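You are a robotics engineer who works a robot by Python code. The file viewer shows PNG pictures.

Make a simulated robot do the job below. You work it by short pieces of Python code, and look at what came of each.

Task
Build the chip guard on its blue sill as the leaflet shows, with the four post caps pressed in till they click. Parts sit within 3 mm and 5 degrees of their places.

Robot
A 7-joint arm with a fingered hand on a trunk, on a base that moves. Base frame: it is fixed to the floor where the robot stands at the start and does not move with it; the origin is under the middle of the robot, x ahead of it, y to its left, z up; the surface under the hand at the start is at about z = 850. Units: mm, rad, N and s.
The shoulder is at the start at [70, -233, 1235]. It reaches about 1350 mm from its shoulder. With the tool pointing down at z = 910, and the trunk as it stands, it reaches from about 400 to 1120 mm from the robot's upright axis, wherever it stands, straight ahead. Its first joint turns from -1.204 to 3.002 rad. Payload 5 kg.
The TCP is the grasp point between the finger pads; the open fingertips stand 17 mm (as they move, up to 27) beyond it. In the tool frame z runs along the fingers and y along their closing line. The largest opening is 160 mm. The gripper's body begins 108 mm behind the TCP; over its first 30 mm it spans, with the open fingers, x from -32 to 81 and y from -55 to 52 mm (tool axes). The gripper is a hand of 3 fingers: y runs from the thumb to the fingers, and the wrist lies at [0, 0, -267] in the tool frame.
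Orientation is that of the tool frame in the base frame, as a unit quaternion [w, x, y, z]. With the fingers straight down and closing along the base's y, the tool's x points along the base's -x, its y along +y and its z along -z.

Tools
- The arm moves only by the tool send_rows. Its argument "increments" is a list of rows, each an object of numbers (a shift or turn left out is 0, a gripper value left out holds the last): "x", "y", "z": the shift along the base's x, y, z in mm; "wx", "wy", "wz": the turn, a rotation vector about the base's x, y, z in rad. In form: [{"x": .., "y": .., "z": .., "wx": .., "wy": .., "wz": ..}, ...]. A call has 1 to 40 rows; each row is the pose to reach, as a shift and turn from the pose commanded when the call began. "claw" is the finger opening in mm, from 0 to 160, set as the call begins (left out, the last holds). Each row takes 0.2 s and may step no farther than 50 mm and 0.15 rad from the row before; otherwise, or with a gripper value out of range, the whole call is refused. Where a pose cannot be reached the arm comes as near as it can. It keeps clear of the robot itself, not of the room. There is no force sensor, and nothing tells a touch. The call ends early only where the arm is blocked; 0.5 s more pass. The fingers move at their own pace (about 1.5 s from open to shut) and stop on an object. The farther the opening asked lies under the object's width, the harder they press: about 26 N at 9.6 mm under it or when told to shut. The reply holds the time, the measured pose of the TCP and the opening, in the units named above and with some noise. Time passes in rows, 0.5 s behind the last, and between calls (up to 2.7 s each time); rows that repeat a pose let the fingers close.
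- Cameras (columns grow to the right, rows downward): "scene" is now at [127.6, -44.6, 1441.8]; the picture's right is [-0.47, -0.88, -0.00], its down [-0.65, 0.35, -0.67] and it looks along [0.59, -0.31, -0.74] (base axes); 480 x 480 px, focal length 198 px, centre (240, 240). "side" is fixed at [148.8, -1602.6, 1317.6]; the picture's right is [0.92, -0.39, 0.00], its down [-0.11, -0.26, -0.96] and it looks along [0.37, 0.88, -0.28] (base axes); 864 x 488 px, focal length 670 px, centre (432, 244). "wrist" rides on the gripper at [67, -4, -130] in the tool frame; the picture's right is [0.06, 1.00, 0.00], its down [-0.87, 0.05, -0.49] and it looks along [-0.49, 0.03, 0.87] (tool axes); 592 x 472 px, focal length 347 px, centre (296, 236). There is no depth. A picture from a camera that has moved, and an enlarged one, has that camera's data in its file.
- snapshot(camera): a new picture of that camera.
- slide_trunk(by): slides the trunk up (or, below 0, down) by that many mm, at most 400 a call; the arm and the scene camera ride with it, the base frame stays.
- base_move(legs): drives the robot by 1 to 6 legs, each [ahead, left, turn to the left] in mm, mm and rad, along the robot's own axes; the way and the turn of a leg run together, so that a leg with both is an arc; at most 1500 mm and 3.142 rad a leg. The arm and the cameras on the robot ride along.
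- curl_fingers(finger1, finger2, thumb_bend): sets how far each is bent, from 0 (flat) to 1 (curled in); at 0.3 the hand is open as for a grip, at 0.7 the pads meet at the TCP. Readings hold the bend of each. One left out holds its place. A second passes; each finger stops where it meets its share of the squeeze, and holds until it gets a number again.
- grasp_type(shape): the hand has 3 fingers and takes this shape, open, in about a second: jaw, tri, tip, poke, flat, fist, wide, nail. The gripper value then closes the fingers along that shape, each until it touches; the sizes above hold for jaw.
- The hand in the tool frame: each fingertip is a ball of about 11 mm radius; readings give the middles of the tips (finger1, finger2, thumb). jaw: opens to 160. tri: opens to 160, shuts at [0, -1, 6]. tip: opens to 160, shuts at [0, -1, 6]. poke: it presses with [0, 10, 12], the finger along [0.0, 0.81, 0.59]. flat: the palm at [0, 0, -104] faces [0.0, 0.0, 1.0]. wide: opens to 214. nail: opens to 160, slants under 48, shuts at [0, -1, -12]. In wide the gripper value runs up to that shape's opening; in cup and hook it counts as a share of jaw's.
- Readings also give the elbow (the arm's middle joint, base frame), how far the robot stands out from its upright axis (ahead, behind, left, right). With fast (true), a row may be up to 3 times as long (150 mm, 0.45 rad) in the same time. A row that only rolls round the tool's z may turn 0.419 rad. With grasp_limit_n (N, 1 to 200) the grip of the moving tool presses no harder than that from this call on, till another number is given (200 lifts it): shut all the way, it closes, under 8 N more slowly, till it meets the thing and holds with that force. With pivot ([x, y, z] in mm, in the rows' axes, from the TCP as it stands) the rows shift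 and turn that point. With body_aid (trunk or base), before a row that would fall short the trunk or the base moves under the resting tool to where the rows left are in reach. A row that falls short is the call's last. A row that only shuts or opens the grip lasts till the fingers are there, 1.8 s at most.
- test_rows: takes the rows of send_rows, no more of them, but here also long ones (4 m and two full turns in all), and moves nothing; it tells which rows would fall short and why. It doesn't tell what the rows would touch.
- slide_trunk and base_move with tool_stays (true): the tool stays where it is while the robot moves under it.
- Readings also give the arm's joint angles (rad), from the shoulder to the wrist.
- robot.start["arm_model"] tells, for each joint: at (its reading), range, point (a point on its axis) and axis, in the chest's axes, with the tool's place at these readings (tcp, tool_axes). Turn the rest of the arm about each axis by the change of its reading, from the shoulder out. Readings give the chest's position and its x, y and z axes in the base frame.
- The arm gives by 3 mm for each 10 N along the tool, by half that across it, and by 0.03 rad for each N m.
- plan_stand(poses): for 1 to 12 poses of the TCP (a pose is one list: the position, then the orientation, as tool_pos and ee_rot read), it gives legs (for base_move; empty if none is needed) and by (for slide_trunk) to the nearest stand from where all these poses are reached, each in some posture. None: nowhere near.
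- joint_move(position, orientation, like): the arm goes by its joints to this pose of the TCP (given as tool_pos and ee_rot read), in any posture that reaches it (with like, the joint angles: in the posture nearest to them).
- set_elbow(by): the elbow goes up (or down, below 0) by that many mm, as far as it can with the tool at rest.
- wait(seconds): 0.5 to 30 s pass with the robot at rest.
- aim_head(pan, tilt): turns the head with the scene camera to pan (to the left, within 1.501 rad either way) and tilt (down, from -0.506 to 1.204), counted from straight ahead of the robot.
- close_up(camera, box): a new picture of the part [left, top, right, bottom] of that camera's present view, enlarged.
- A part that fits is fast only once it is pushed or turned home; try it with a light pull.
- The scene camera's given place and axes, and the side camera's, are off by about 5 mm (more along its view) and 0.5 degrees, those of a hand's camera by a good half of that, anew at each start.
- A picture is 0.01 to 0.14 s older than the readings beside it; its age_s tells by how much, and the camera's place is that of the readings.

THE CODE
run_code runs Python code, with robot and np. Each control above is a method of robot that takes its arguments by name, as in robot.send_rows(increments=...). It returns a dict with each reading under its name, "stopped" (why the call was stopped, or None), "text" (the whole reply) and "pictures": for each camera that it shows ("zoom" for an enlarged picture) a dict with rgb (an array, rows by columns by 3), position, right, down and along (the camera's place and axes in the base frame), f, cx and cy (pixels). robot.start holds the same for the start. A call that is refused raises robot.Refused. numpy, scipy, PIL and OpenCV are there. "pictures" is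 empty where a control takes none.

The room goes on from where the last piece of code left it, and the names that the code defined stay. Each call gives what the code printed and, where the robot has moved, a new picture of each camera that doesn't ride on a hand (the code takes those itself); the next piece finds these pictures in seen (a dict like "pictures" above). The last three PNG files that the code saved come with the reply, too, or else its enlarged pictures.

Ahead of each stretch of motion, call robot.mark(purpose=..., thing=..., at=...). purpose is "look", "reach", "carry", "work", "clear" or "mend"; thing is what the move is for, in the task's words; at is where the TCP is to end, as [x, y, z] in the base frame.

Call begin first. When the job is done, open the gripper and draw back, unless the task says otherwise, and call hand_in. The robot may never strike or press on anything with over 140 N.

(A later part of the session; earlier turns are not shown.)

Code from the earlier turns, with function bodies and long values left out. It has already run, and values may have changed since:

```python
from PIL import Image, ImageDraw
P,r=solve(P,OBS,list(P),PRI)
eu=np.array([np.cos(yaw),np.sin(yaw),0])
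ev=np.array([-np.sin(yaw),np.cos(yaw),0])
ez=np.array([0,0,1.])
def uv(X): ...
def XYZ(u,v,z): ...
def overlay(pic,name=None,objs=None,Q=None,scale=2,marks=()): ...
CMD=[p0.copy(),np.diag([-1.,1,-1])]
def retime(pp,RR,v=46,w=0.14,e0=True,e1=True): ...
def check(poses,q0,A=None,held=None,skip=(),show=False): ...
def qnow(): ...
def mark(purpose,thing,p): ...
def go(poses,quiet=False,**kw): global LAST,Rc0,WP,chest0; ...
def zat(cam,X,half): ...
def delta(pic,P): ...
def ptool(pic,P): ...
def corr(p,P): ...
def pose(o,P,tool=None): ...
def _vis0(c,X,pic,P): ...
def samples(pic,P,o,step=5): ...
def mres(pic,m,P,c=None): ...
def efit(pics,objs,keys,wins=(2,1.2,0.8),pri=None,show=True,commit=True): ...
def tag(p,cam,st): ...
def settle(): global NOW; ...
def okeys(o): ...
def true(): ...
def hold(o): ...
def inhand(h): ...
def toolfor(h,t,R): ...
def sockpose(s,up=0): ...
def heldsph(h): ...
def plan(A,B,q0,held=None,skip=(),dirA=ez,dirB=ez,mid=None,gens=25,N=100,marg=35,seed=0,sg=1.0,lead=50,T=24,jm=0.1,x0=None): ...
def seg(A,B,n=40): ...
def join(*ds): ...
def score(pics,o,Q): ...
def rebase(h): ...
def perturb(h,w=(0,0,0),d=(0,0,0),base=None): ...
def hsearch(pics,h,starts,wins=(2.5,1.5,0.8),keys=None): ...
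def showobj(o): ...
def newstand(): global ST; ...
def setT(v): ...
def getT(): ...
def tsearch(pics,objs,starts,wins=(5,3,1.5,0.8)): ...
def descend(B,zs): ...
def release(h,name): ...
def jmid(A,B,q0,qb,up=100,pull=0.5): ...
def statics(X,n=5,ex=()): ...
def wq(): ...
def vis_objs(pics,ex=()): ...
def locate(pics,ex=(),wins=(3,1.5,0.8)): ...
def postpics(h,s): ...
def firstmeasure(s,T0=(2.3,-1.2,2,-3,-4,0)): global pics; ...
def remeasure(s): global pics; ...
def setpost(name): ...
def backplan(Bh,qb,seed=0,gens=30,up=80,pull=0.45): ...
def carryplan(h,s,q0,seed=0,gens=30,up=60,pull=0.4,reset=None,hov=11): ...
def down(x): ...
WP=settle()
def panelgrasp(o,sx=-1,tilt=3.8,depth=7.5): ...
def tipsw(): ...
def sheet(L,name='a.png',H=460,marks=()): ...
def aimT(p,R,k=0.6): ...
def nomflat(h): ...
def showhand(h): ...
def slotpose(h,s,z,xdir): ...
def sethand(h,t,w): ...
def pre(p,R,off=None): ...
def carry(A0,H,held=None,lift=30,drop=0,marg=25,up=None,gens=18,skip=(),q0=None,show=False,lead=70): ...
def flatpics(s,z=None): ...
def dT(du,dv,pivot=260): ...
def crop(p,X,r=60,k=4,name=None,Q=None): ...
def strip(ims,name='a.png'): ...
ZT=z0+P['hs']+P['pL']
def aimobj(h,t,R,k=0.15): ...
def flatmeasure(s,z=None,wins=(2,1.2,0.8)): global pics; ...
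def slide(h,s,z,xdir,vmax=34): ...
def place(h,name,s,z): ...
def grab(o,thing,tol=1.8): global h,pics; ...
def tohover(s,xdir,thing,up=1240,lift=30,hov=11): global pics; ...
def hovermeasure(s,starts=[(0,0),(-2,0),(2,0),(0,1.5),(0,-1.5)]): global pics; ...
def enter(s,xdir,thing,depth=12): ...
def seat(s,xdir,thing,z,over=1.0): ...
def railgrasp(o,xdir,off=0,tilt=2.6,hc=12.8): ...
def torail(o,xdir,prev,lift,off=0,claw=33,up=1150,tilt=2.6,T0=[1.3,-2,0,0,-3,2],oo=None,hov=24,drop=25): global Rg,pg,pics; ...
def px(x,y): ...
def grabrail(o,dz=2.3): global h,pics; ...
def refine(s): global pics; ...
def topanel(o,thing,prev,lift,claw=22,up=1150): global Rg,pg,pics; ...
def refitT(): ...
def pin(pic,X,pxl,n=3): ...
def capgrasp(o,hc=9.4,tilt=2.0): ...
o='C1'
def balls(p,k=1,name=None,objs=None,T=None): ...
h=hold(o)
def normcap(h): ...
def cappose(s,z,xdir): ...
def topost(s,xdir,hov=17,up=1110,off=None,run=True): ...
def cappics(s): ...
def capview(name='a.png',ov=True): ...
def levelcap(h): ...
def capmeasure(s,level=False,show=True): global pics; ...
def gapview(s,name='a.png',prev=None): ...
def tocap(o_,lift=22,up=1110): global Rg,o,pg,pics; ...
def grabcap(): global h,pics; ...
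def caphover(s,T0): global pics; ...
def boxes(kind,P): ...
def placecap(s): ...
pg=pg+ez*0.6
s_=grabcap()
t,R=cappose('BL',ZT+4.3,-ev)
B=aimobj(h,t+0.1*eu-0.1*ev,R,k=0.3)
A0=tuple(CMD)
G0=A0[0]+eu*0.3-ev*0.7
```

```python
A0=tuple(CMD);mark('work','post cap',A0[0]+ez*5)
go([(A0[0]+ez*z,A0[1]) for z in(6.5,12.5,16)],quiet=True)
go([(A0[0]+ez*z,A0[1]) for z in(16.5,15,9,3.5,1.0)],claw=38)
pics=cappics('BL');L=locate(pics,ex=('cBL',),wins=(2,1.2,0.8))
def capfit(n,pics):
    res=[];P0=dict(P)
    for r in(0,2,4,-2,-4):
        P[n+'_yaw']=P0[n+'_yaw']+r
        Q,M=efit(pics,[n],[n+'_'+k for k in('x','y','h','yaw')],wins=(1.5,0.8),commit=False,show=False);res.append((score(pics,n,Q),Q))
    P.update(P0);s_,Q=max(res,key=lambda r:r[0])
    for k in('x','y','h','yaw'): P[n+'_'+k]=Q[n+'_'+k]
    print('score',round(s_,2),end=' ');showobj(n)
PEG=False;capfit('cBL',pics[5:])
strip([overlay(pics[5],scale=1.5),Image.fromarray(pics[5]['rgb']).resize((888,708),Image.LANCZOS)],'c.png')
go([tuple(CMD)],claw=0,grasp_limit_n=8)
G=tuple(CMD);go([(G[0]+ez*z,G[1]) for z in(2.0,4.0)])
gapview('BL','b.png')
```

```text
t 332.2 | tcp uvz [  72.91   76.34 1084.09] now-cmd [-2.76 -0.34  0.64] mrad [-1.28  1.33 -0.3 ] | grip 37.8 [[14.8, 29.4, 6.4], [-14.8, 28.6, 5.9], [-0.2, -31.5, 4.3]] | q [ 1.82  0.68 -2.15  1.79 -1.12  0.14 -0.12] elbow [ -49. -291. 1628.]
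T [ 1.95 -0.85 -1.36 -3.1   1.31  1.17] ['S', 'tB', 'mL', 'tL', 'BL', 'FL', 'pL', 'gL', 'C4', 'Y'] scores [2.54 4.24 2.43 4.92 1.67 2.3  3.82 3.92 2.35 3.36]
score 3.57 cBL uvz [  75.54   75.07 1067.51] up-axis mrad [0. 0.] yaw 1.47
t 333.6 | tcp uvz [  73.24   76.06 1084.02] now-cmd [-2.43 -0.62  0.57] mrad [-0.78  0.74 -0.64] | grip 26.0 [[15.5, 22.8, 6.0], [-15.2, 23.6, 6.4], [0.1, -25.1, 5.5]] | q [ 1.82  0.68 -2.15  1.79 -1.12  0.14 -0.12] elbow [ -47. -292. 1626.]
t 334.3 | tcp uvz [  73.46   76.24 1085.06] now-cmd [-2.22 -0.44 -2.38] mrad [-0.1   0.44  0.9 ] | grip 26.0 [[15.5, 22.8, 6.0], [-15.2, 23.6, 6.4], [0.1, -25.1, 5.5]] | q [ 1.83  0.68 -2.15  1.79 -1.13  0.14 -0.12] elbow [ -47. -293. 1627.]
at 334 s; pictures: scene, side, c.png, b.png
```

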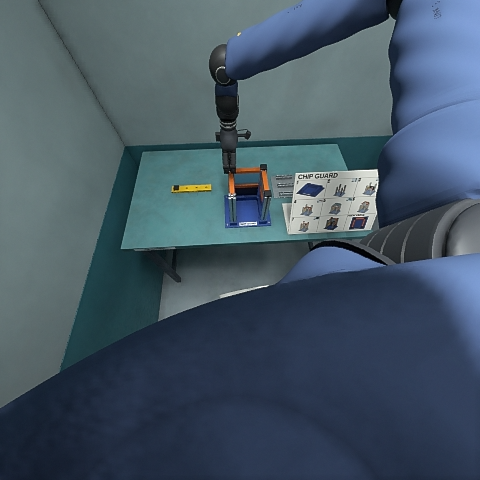

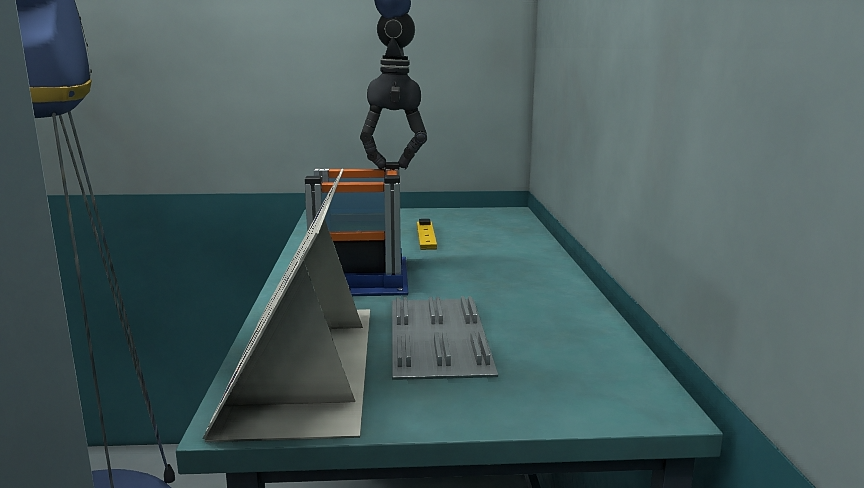

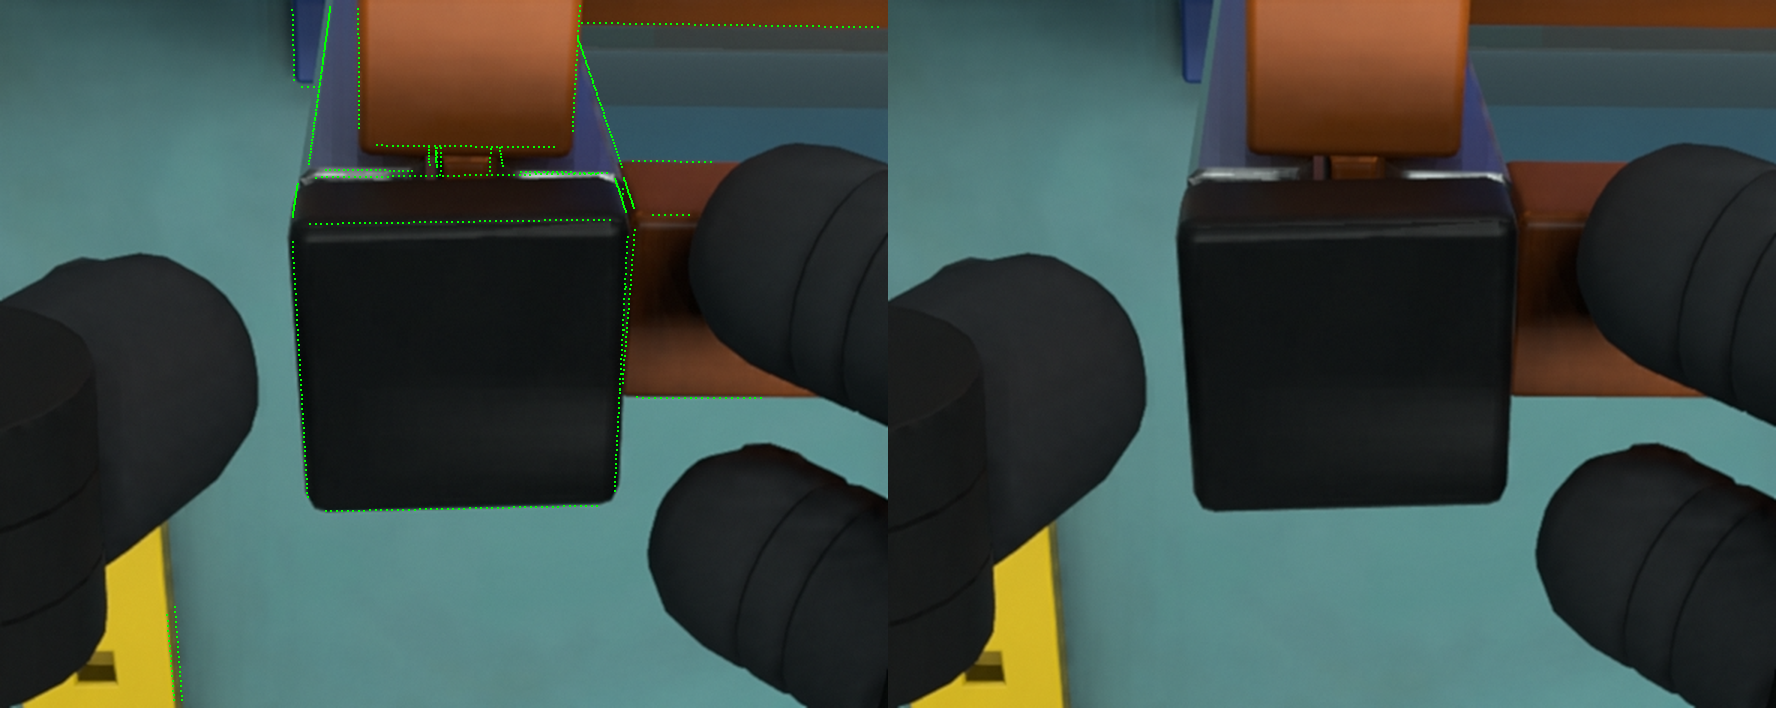

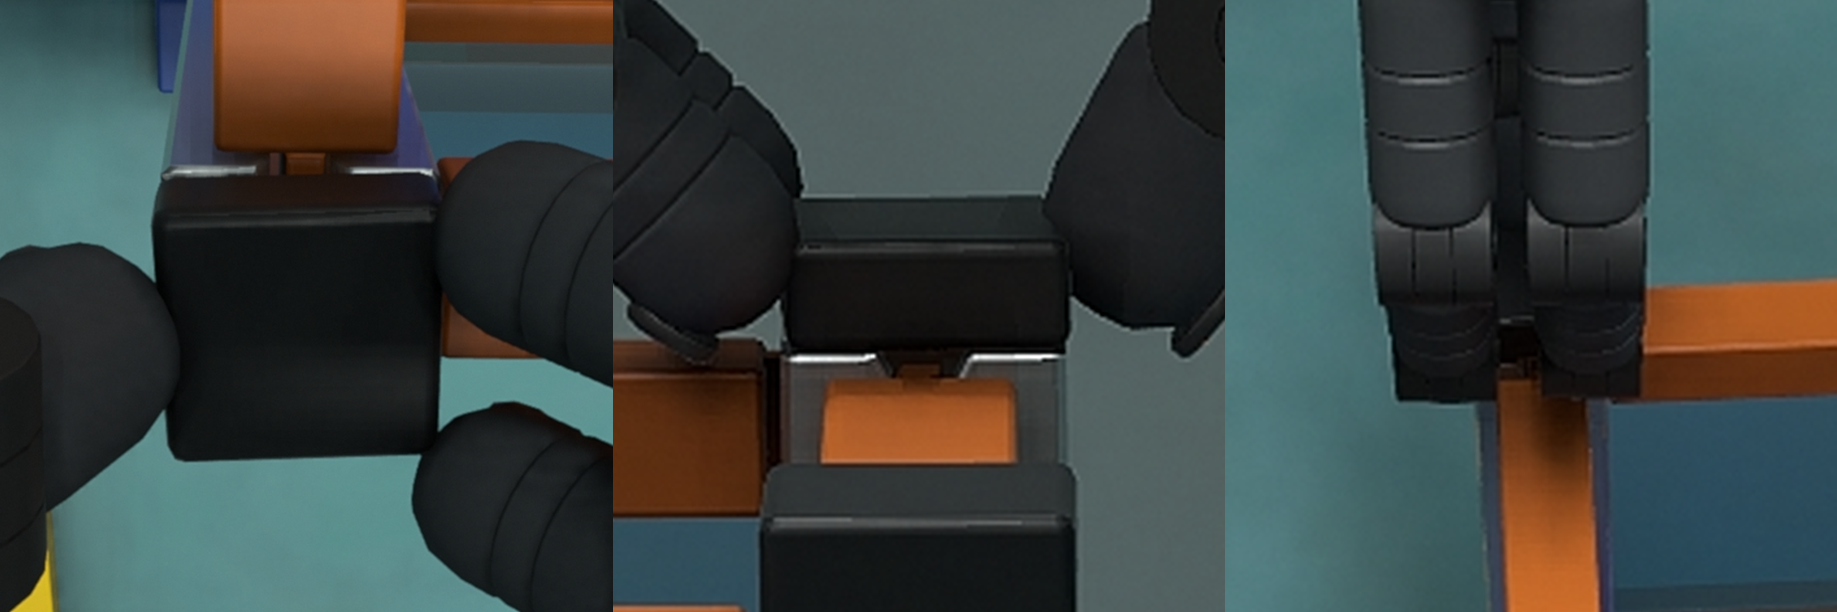

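```python
mark('work','post cap',G[0]);go([(G[0]+ez*z,G[1]) for z in(1.4,-0.5)],quiet=True)
tocap('C4',lift=22,up=1090)
tp,tR=true();a=zat('wrist',pose(o,P)[0]+ez*6,70);b=zat('side',XYZ(0,0,1040),50)
sheet([pics[0],a,b],H=440)
```

```text
rows 12 ikerr 0.0 jmargin [1.11 0.43 0.38 0.72 0.31 1.67 2.73] arm clr 204 hand 7 body 406 held  qend [ 1.48  0.02 -2.19  0.88 -1.03  0.34 -0.27]
t 339.0 | tcp uvz [157.53 383.01 900.35] now-cmd [-3.44  0.75  0.19] mrad [-0.65 -0.82  5.19] | grip 42.0 [[14.9, 32.0, 6.6], [-15.0, 31.6, 5.3], [0.3, -32.7, 5.6]] | q [ 1.49  0.04 -2.18  0.89 -1.03  0.32 -0.27] elbow [ -59.   67. 1462.]
T scores [4.7 4.7 4.7 4.7 4.7] [ 0.82 -1.9   0.77 -4.52 -2.24 -0.6 ]
T [ 0.81 -1.94  0.78 -3.95 -2.28 -0.61] ['C4', 'Y'] scores [4.27 5.12]
err [-0.72 -1.01 24.47]
at 339 s; pictures: scene, side, a.png
```

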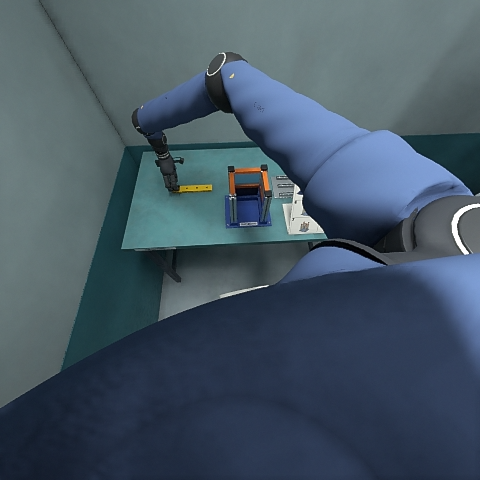

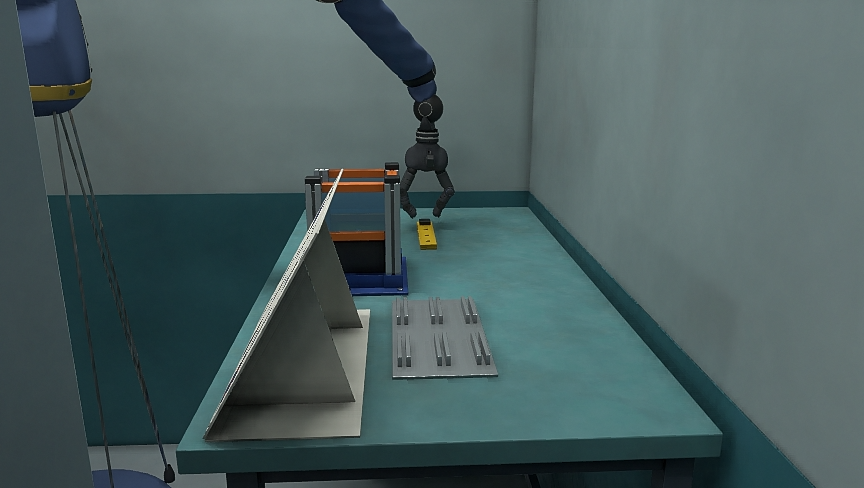

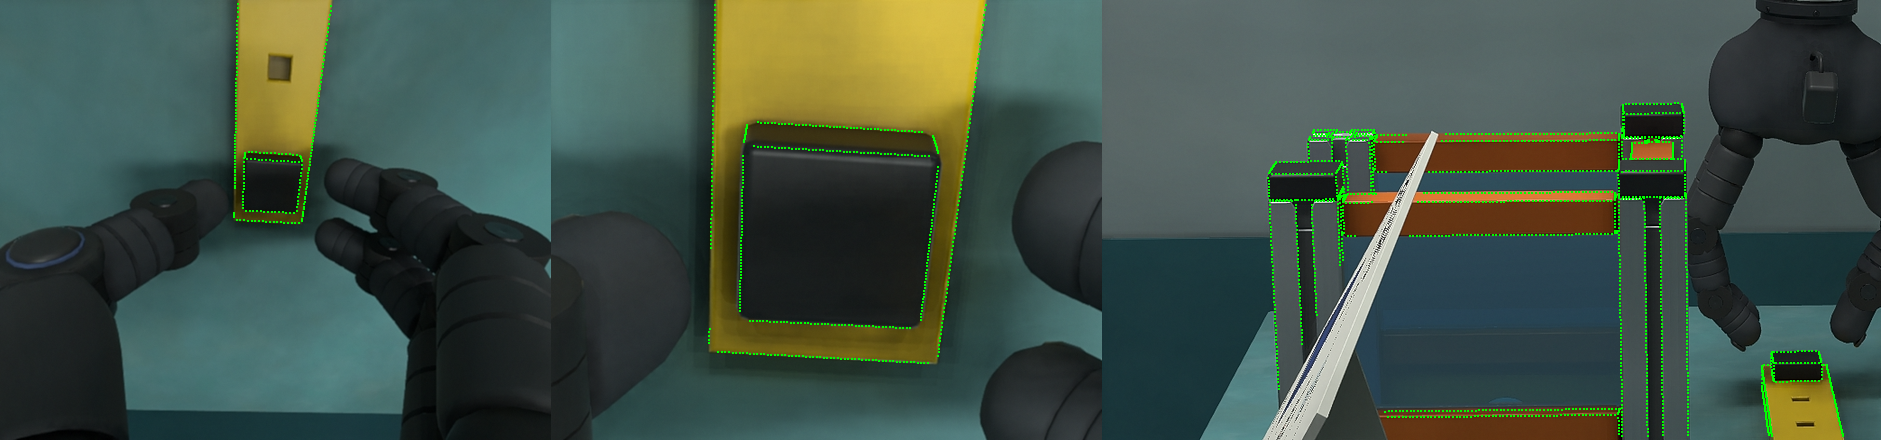

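```python
pg=pg+ez*0.4
s_=grabcap();assert s_>2.8
topost('FL',-eu,up=1105,off=-2.0*eu+1.0*ev)
PEG=False
caphover('FL',[1.6,0.4,-0.6,-3,0,-1])
```

```text
t 340.1 | tcp uvz [156.95 383.63 876.32] now-cmd [-4.32  0.1   0.16] mrad [ 1.   -1.39  1.24] | grip 42.0 [[14.9, 32.0, 6.6], [-15.0, 31.6, 5.3], [0.3, -32.7, 5.6]] | q [ 1.45  0.02 -2.19  0.84 -1.01  0.33 -0.29] elbow [ -62.   76. 1448.]
T [ 2.37 -1.91  0.22  0.04 -3.94  2.44] ['C4', 'Y'] scores [4.05 5.03]
err [ 0.14  0.16 -0.51]
t 341.2 | tcp uvz [157.85 384.92 876.98] now-cmd [-3.41  1.4   0.81] mrad [ 1.89 -1.55  2.32] | grip 28.0 [[14.6, 24.0, 6.2], [-14.2, 24.1, 6.2], [-0.2, -27.1, 4.1]] | q [ 1.45  0.02 -2.19  0.84 -1.01  0.33 -0.29] elbow [ -65.   73. 1446.]
T [ 1.21 -2.75  0.5  -3.71  0.51  1.08] ['Y'] scores [5.12]
score 3.7669700125772727
C4h in tool [ 0.52 -0.93 12.48] rot deg [ 2.1   0.09 -0.01]
C4h uvz [160.39 382.24 864.98] up-axis mrad [0. 0.] yaw 0.58
rows 15 ikerr 0.0 jmargin [1.3  0.43 0.39 0.35 0.12 1.67 1.33] arm clr 204 hand 8 body 365 held [  1.  23.  45.  72. 102. 129. 141. 119.  96.  72.  52.  34.  23.  10.   2.] qend [ 1.63  0.81 -1.83  2.16 -1.33 -0.09  1.67]
t 344.7 | tcp uvz [ -75.63   75.3  1095.73] now-cmd [-3.2   0.83 -0.64] mrad [-5.03 -3.64  0.71] | grip 25.7 [[15.3, 21.8, 5.8], [-15.5, 22.5, 7.0], [0.0, -24.8, 3.4]] | q [ 1.75  0.77 -2.    2.16 -1.22 -0.07  1.69] elbow [ -57. -336. 1595.]
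T scores [3.28 3.28 3.31 3.28 3.28] [ 0.84  0.34 -0.08 -0.59  3.94  2.78]
T [ 0.84  0.35 -0.18 -0.92  3.35  2.65] ['S', 'mB', 'tB', 'mR', 'tL', 'BL', 'FR', 'FL', 'cBL'] scores [2.67 3.04 4.23 4.11 3.73 4.7  2.8  1.69 2.65]
score 2.7955515418656467
C4h in tool [ 0.95 -0.9  11.97] rot deg [ 2.1   0.12 -1.31]
C4h uvz [ -75.87   75.37 1083.56] up-axis mrad [-0.81  7.01] yaw 1.5
post [-74.98  75.08 883.8 ]
at 345 s; pictures: scene, side, c.png, a.png, b.png
```

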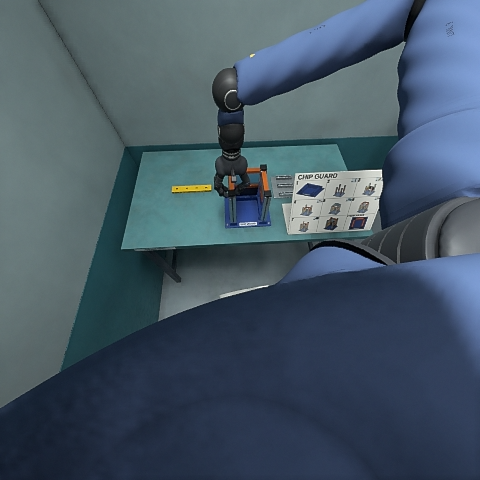

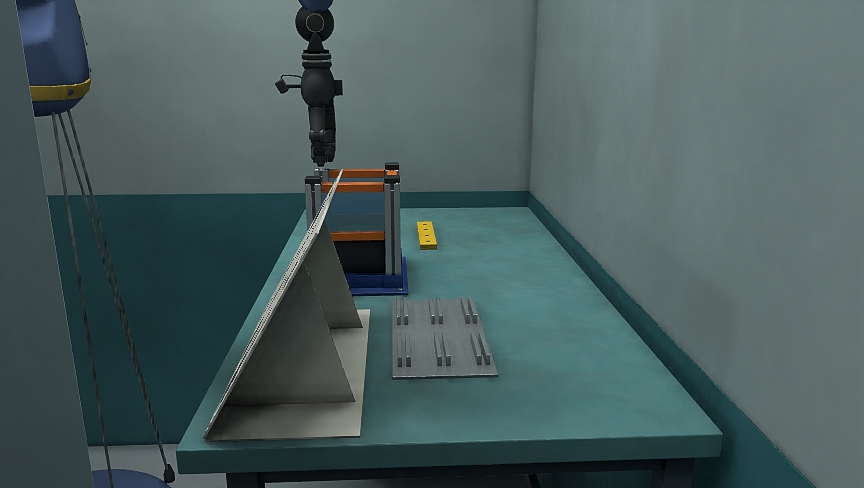

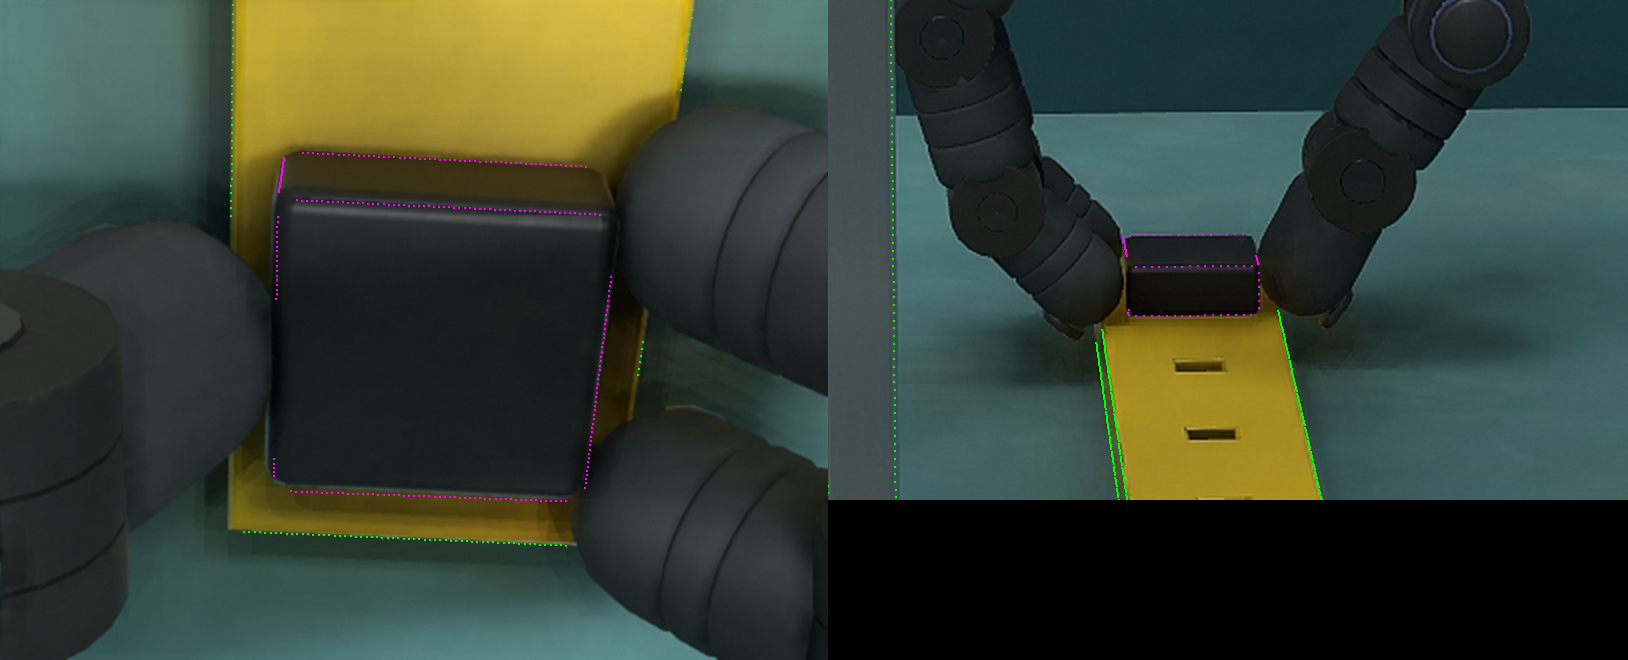

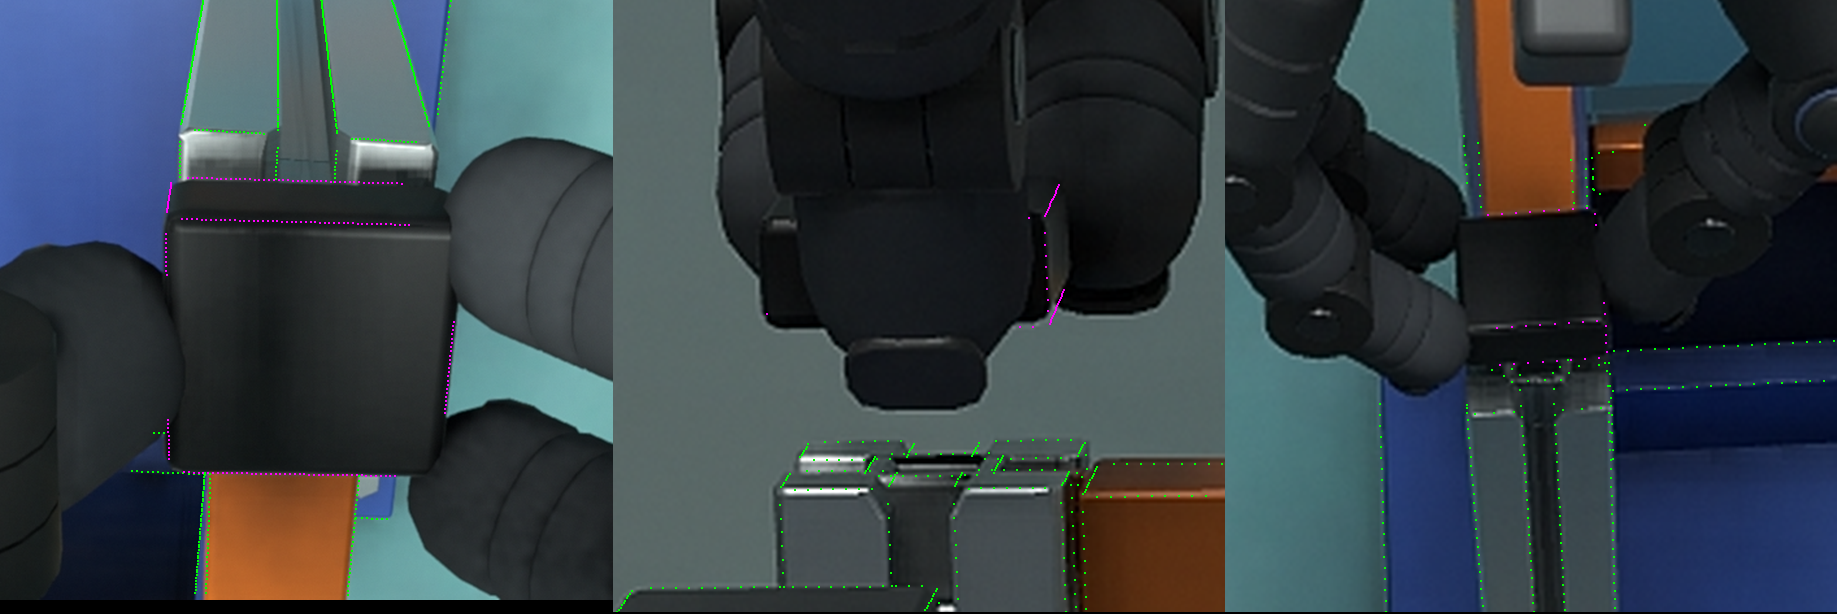

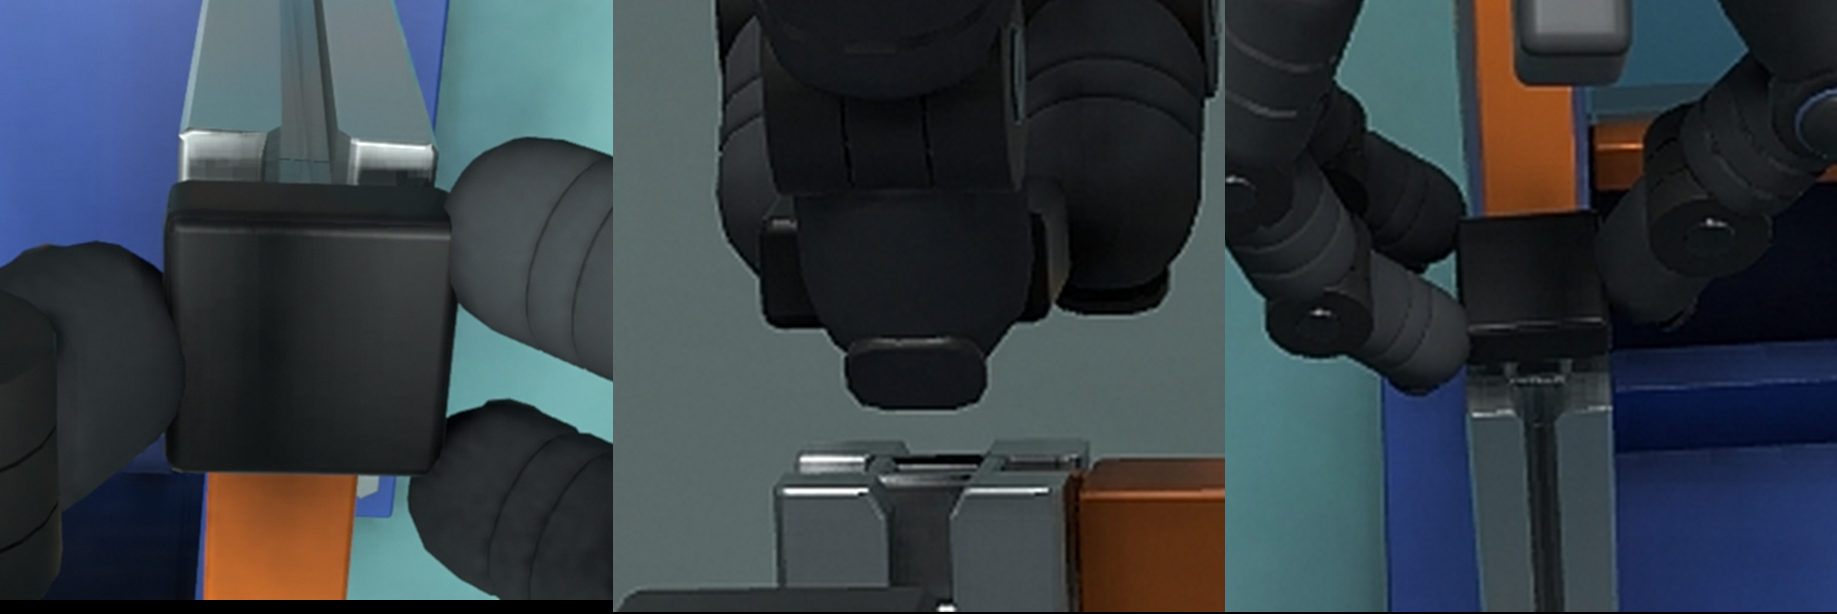

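```python
t,R=cappose('FL',ZT+4.5,-eu);B=aimobj(h,t,R,k=0.3);mark('carry','post cap',B[0]);go(descend(B,[0.1,0.3,0.52,0.72,0.9,1.0]))
capmeasure('FL')
```

```text
t 346.2 | tcp uvz [ -74.11   74.28 1083.81] now-cmd [-2.28  0.31 -0.32] mrad [-1.29 -0.31  1.98] | grip 25.7 [[15.3, 21.8, 5.8], [-15.5, 22.5, 7.0], [0.0, -24.8, 3.4]] | q [ 1.73  0.78 -2.    2.15 -1.21 -0.09  1.71] elbow [ -58. -341. 1589.]
T [ 0.25  1.05 -0.67 -1.21  0.4   1.31] ['S', 'mB', 'tB', 'mR', 'tL', 'BL', 'FR', 'FL', 'cBL'] scores [2.93 2.52 4.07 3.97 3.15 3.29 2.75 1.85 2.79]
C4h in tool [ 0.56 -0.91 12.61] rot deg [ 2.1   0.12 -1.25]
C4h uvz [ -74.77   74.96 1070.5 ] up-axis mrad [-0.78 -2.96] yaw -0.06
score 3.51
at 346 s; pictures: scene, side, a.png, b.png
```

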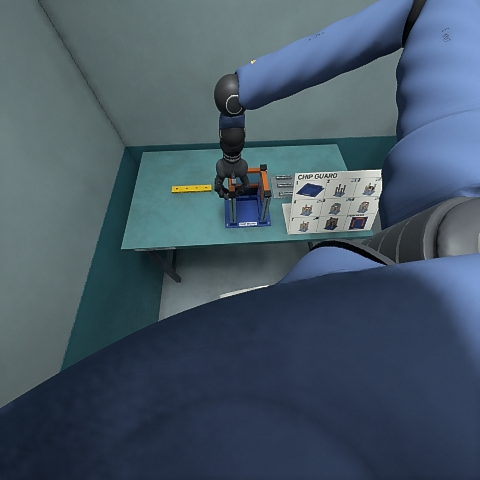

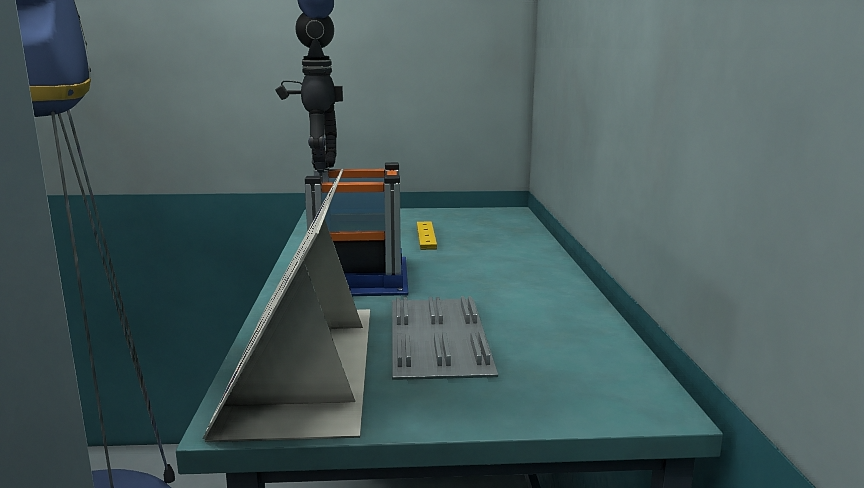

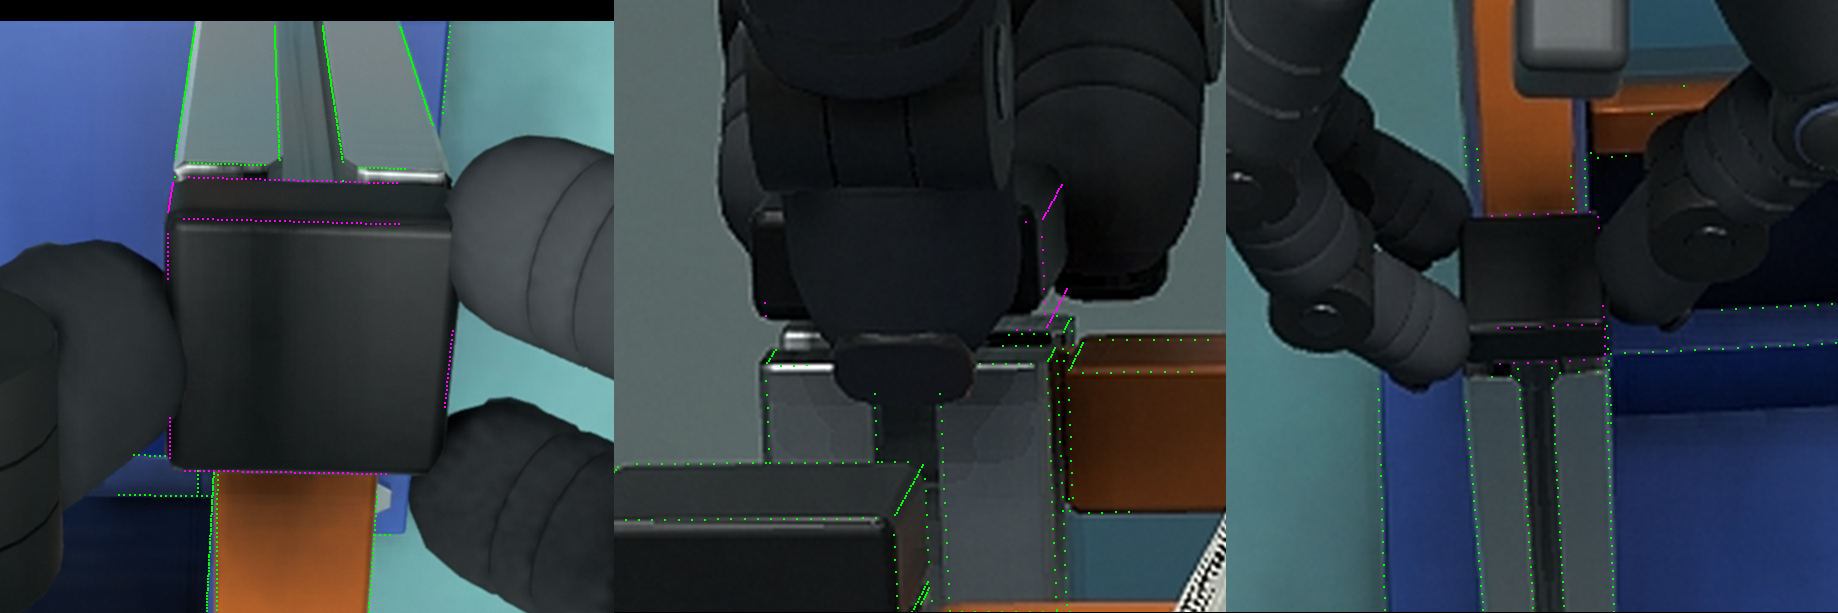

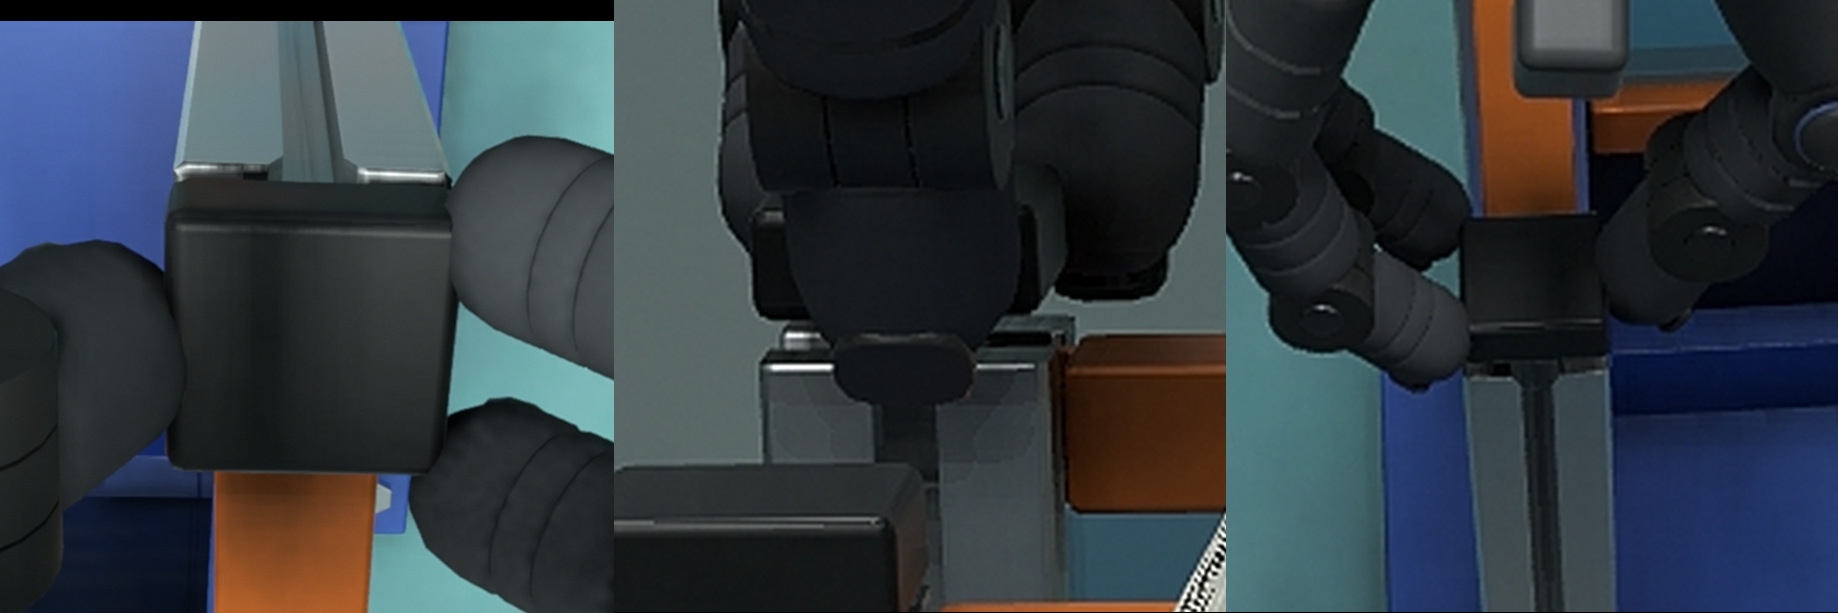

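```python
B=(CMD[0]+eu*0.4-ez*16,CMD[1]);mark('work','post cap',CMD[0]-ez*4.6);go(descend(B,[0.18,0.42,0.68,0.88,1.0]))
gapview('FL','a.png')
A0=tuple(CMD)
go([(A0[0]+ez*z,A0[1]) for z in(5,9.3)],quiet=True);G=tuple(CMD)
go([(G[0]+ez*z,G[1]) for z in(1.2,3.8,6.0)],grasp_limit_n=8)
gapview('FL','b.png')
```

```text
t 347.7 | tcp uvz [ -73.88   75.33 1076.6 ] now-cmd [-2.44  1.35  8.47] mrad [ 1.22 -4.35  0.06] | grip 28.7 [[14.7, 22.3, 4.9], [-15.4, 22.5, 5.0], [0.2, -23.6, 3.1]] | q [ 1.71  0.78 -2.    2.14 -1.2  -0.1   1.69] elbow [ -56. -338. 1581.]
t 349.5 | tcp uvz [ -74.26   74.07 1083.39] now-cmd [-2.82  0.1  -0.04] mrad [-0.03 -1.37  2.62] | grip 26.8 [[14.3, 23.1, 6.2], [-15.4, 23.0, 6.4], [-0.5, -24.9, 5.8]] | q [ 1.75  0.78 -2.01  2.16 -1.2  -0.08  1.71] elbow [ -58. -335. 1587.]
at 349 s; pictures: scene, side, a.png, b.png
```

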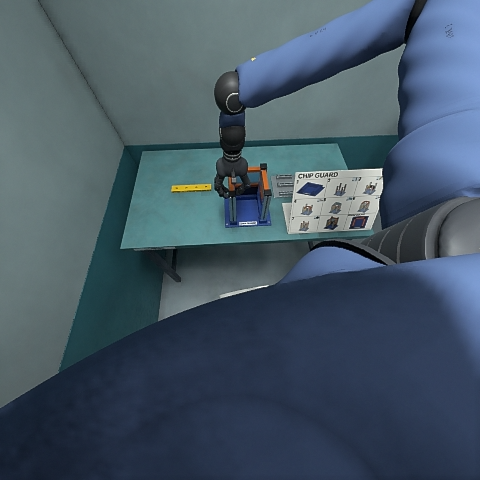

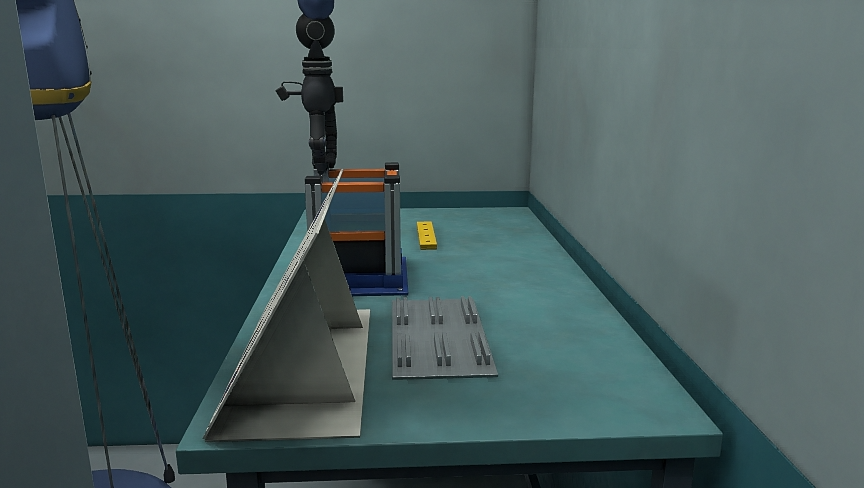

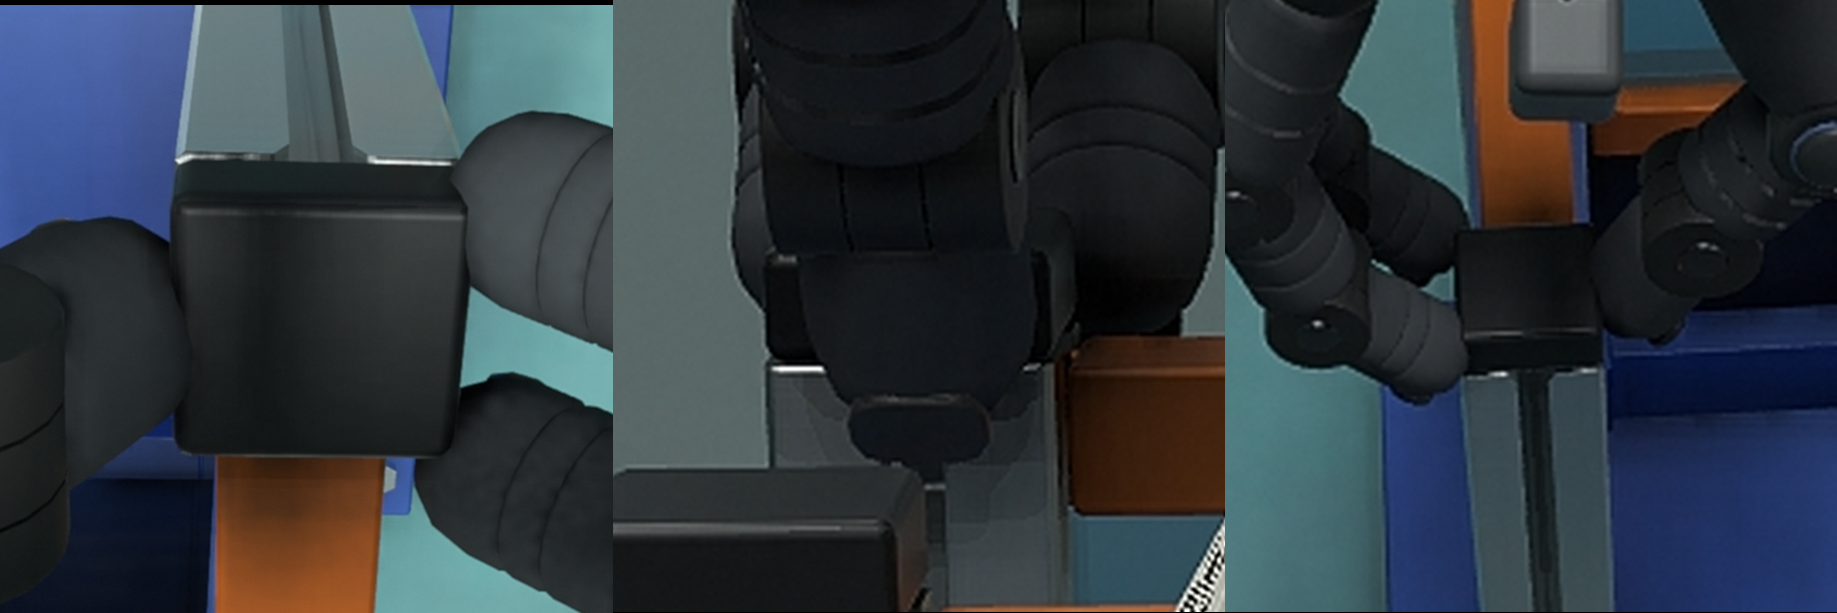

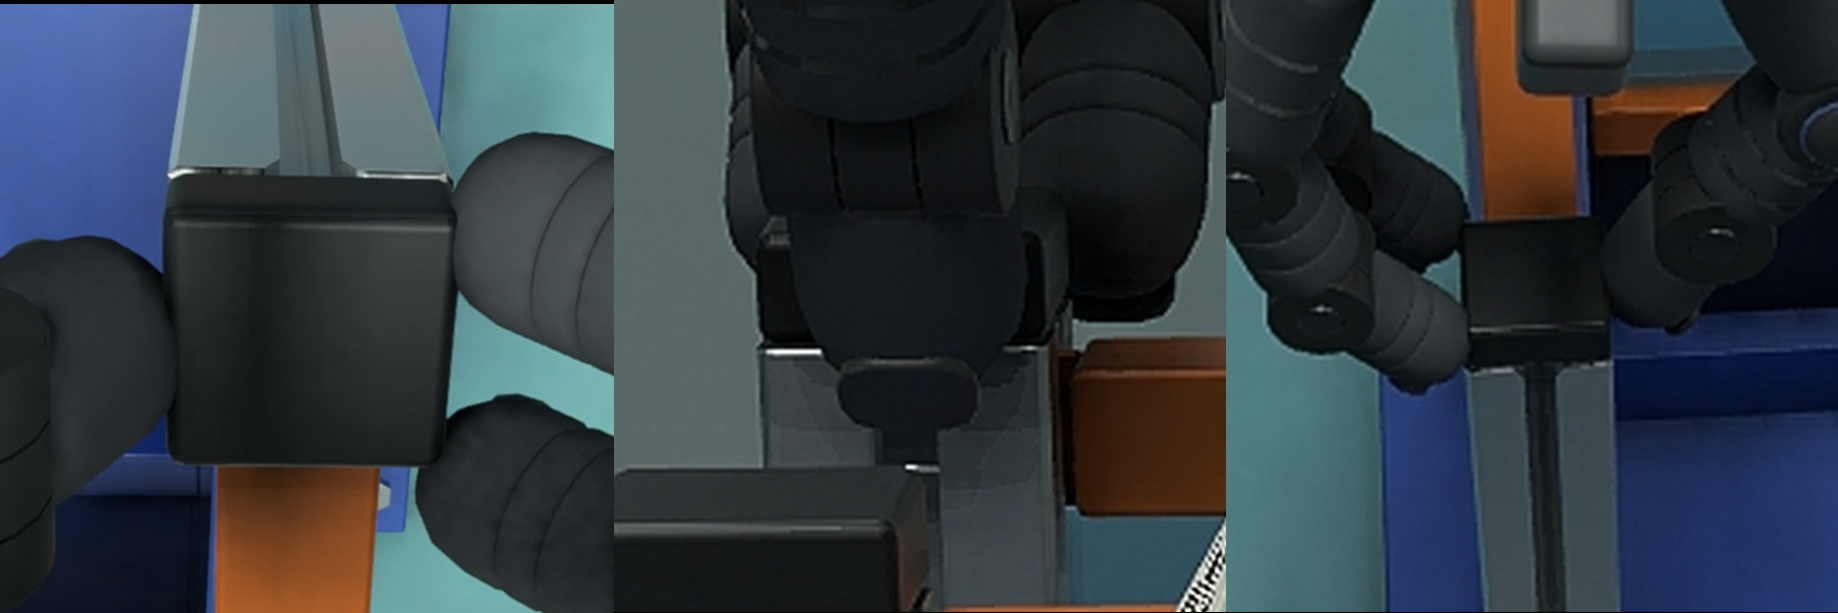

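```python
mark('work','post cap',G[0]+ez*1.5);go([(G[0]+ez*z,G[1]) for z in(3.4,1.5)],quiet=True)
placecap('FL')
A0=tuple(CMD);E=(XYZ(-140,130,1230),A0[1])
pl=retime(*join(seg(A0,(A0[0]+ez*35,A0[1])),seg((A0[0]+ez*35,A0[1]),E)));check(pl,qnow(),A0)
print([uv(p).round().tolist() for p,R in pl])
mark('clear','post cap',E[0]);go([A0],claw=44,quiet=True,grasp_limit_n=200)
go(pl,claw=60)
a=zat('scene',XYZ(0,0,980),42);b=zat('side',XYZ(0,0,975),75)
strip([Image.fromarray(a['rgb']).resize((900,900),Image.LANCZOS),Image.fromarray(b['rgb']).crop((182,0,682,488)).resize((922,900),Image.LANCZOS)],'a.png')
Image.fromarray(WP['rgb']).resize((1184,944),Image.LANCZOS).save('b.png')
```

```text
rows 7 ikerr 0.0 jmargin [1.03 1.08 0.57 0.21 0.16 1.85 1.03] arm clr 328 hand 4 body 312 held  qend [ 1.94  0.68 -1.86  2.3  -1.3   0.15  1.98]
[[-71.0, 74.0, 1094.0], [-76.0, 77.0, 1121.0], [-95.0, 93.0, 1154.0], [-115.0, 109.0, 1187.0], [-129.0, 121.0, 1211.0], [-136.0, 127.0, 1224.0], [-140.0, 130.0, 1230.0]]
t 353.2 | tcp uvz [-141.64  130.3  1229.48] now-cmd [-1.64  0.3  -0.52] mrad [ 0.22 -2.7   0.73] | grip 58.7 [[14.7, 40.2, 7.1], [-15.3, 40.4, 5.8], [-0.2, -41.1, 4.3]] | q [ 1.97  0.66 -1.92  2.31 -1.26  0.14  1.99] elbow [ -62. -288. 1702.]
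at 353 s; pictures: scene, side, a.png, b.png
```

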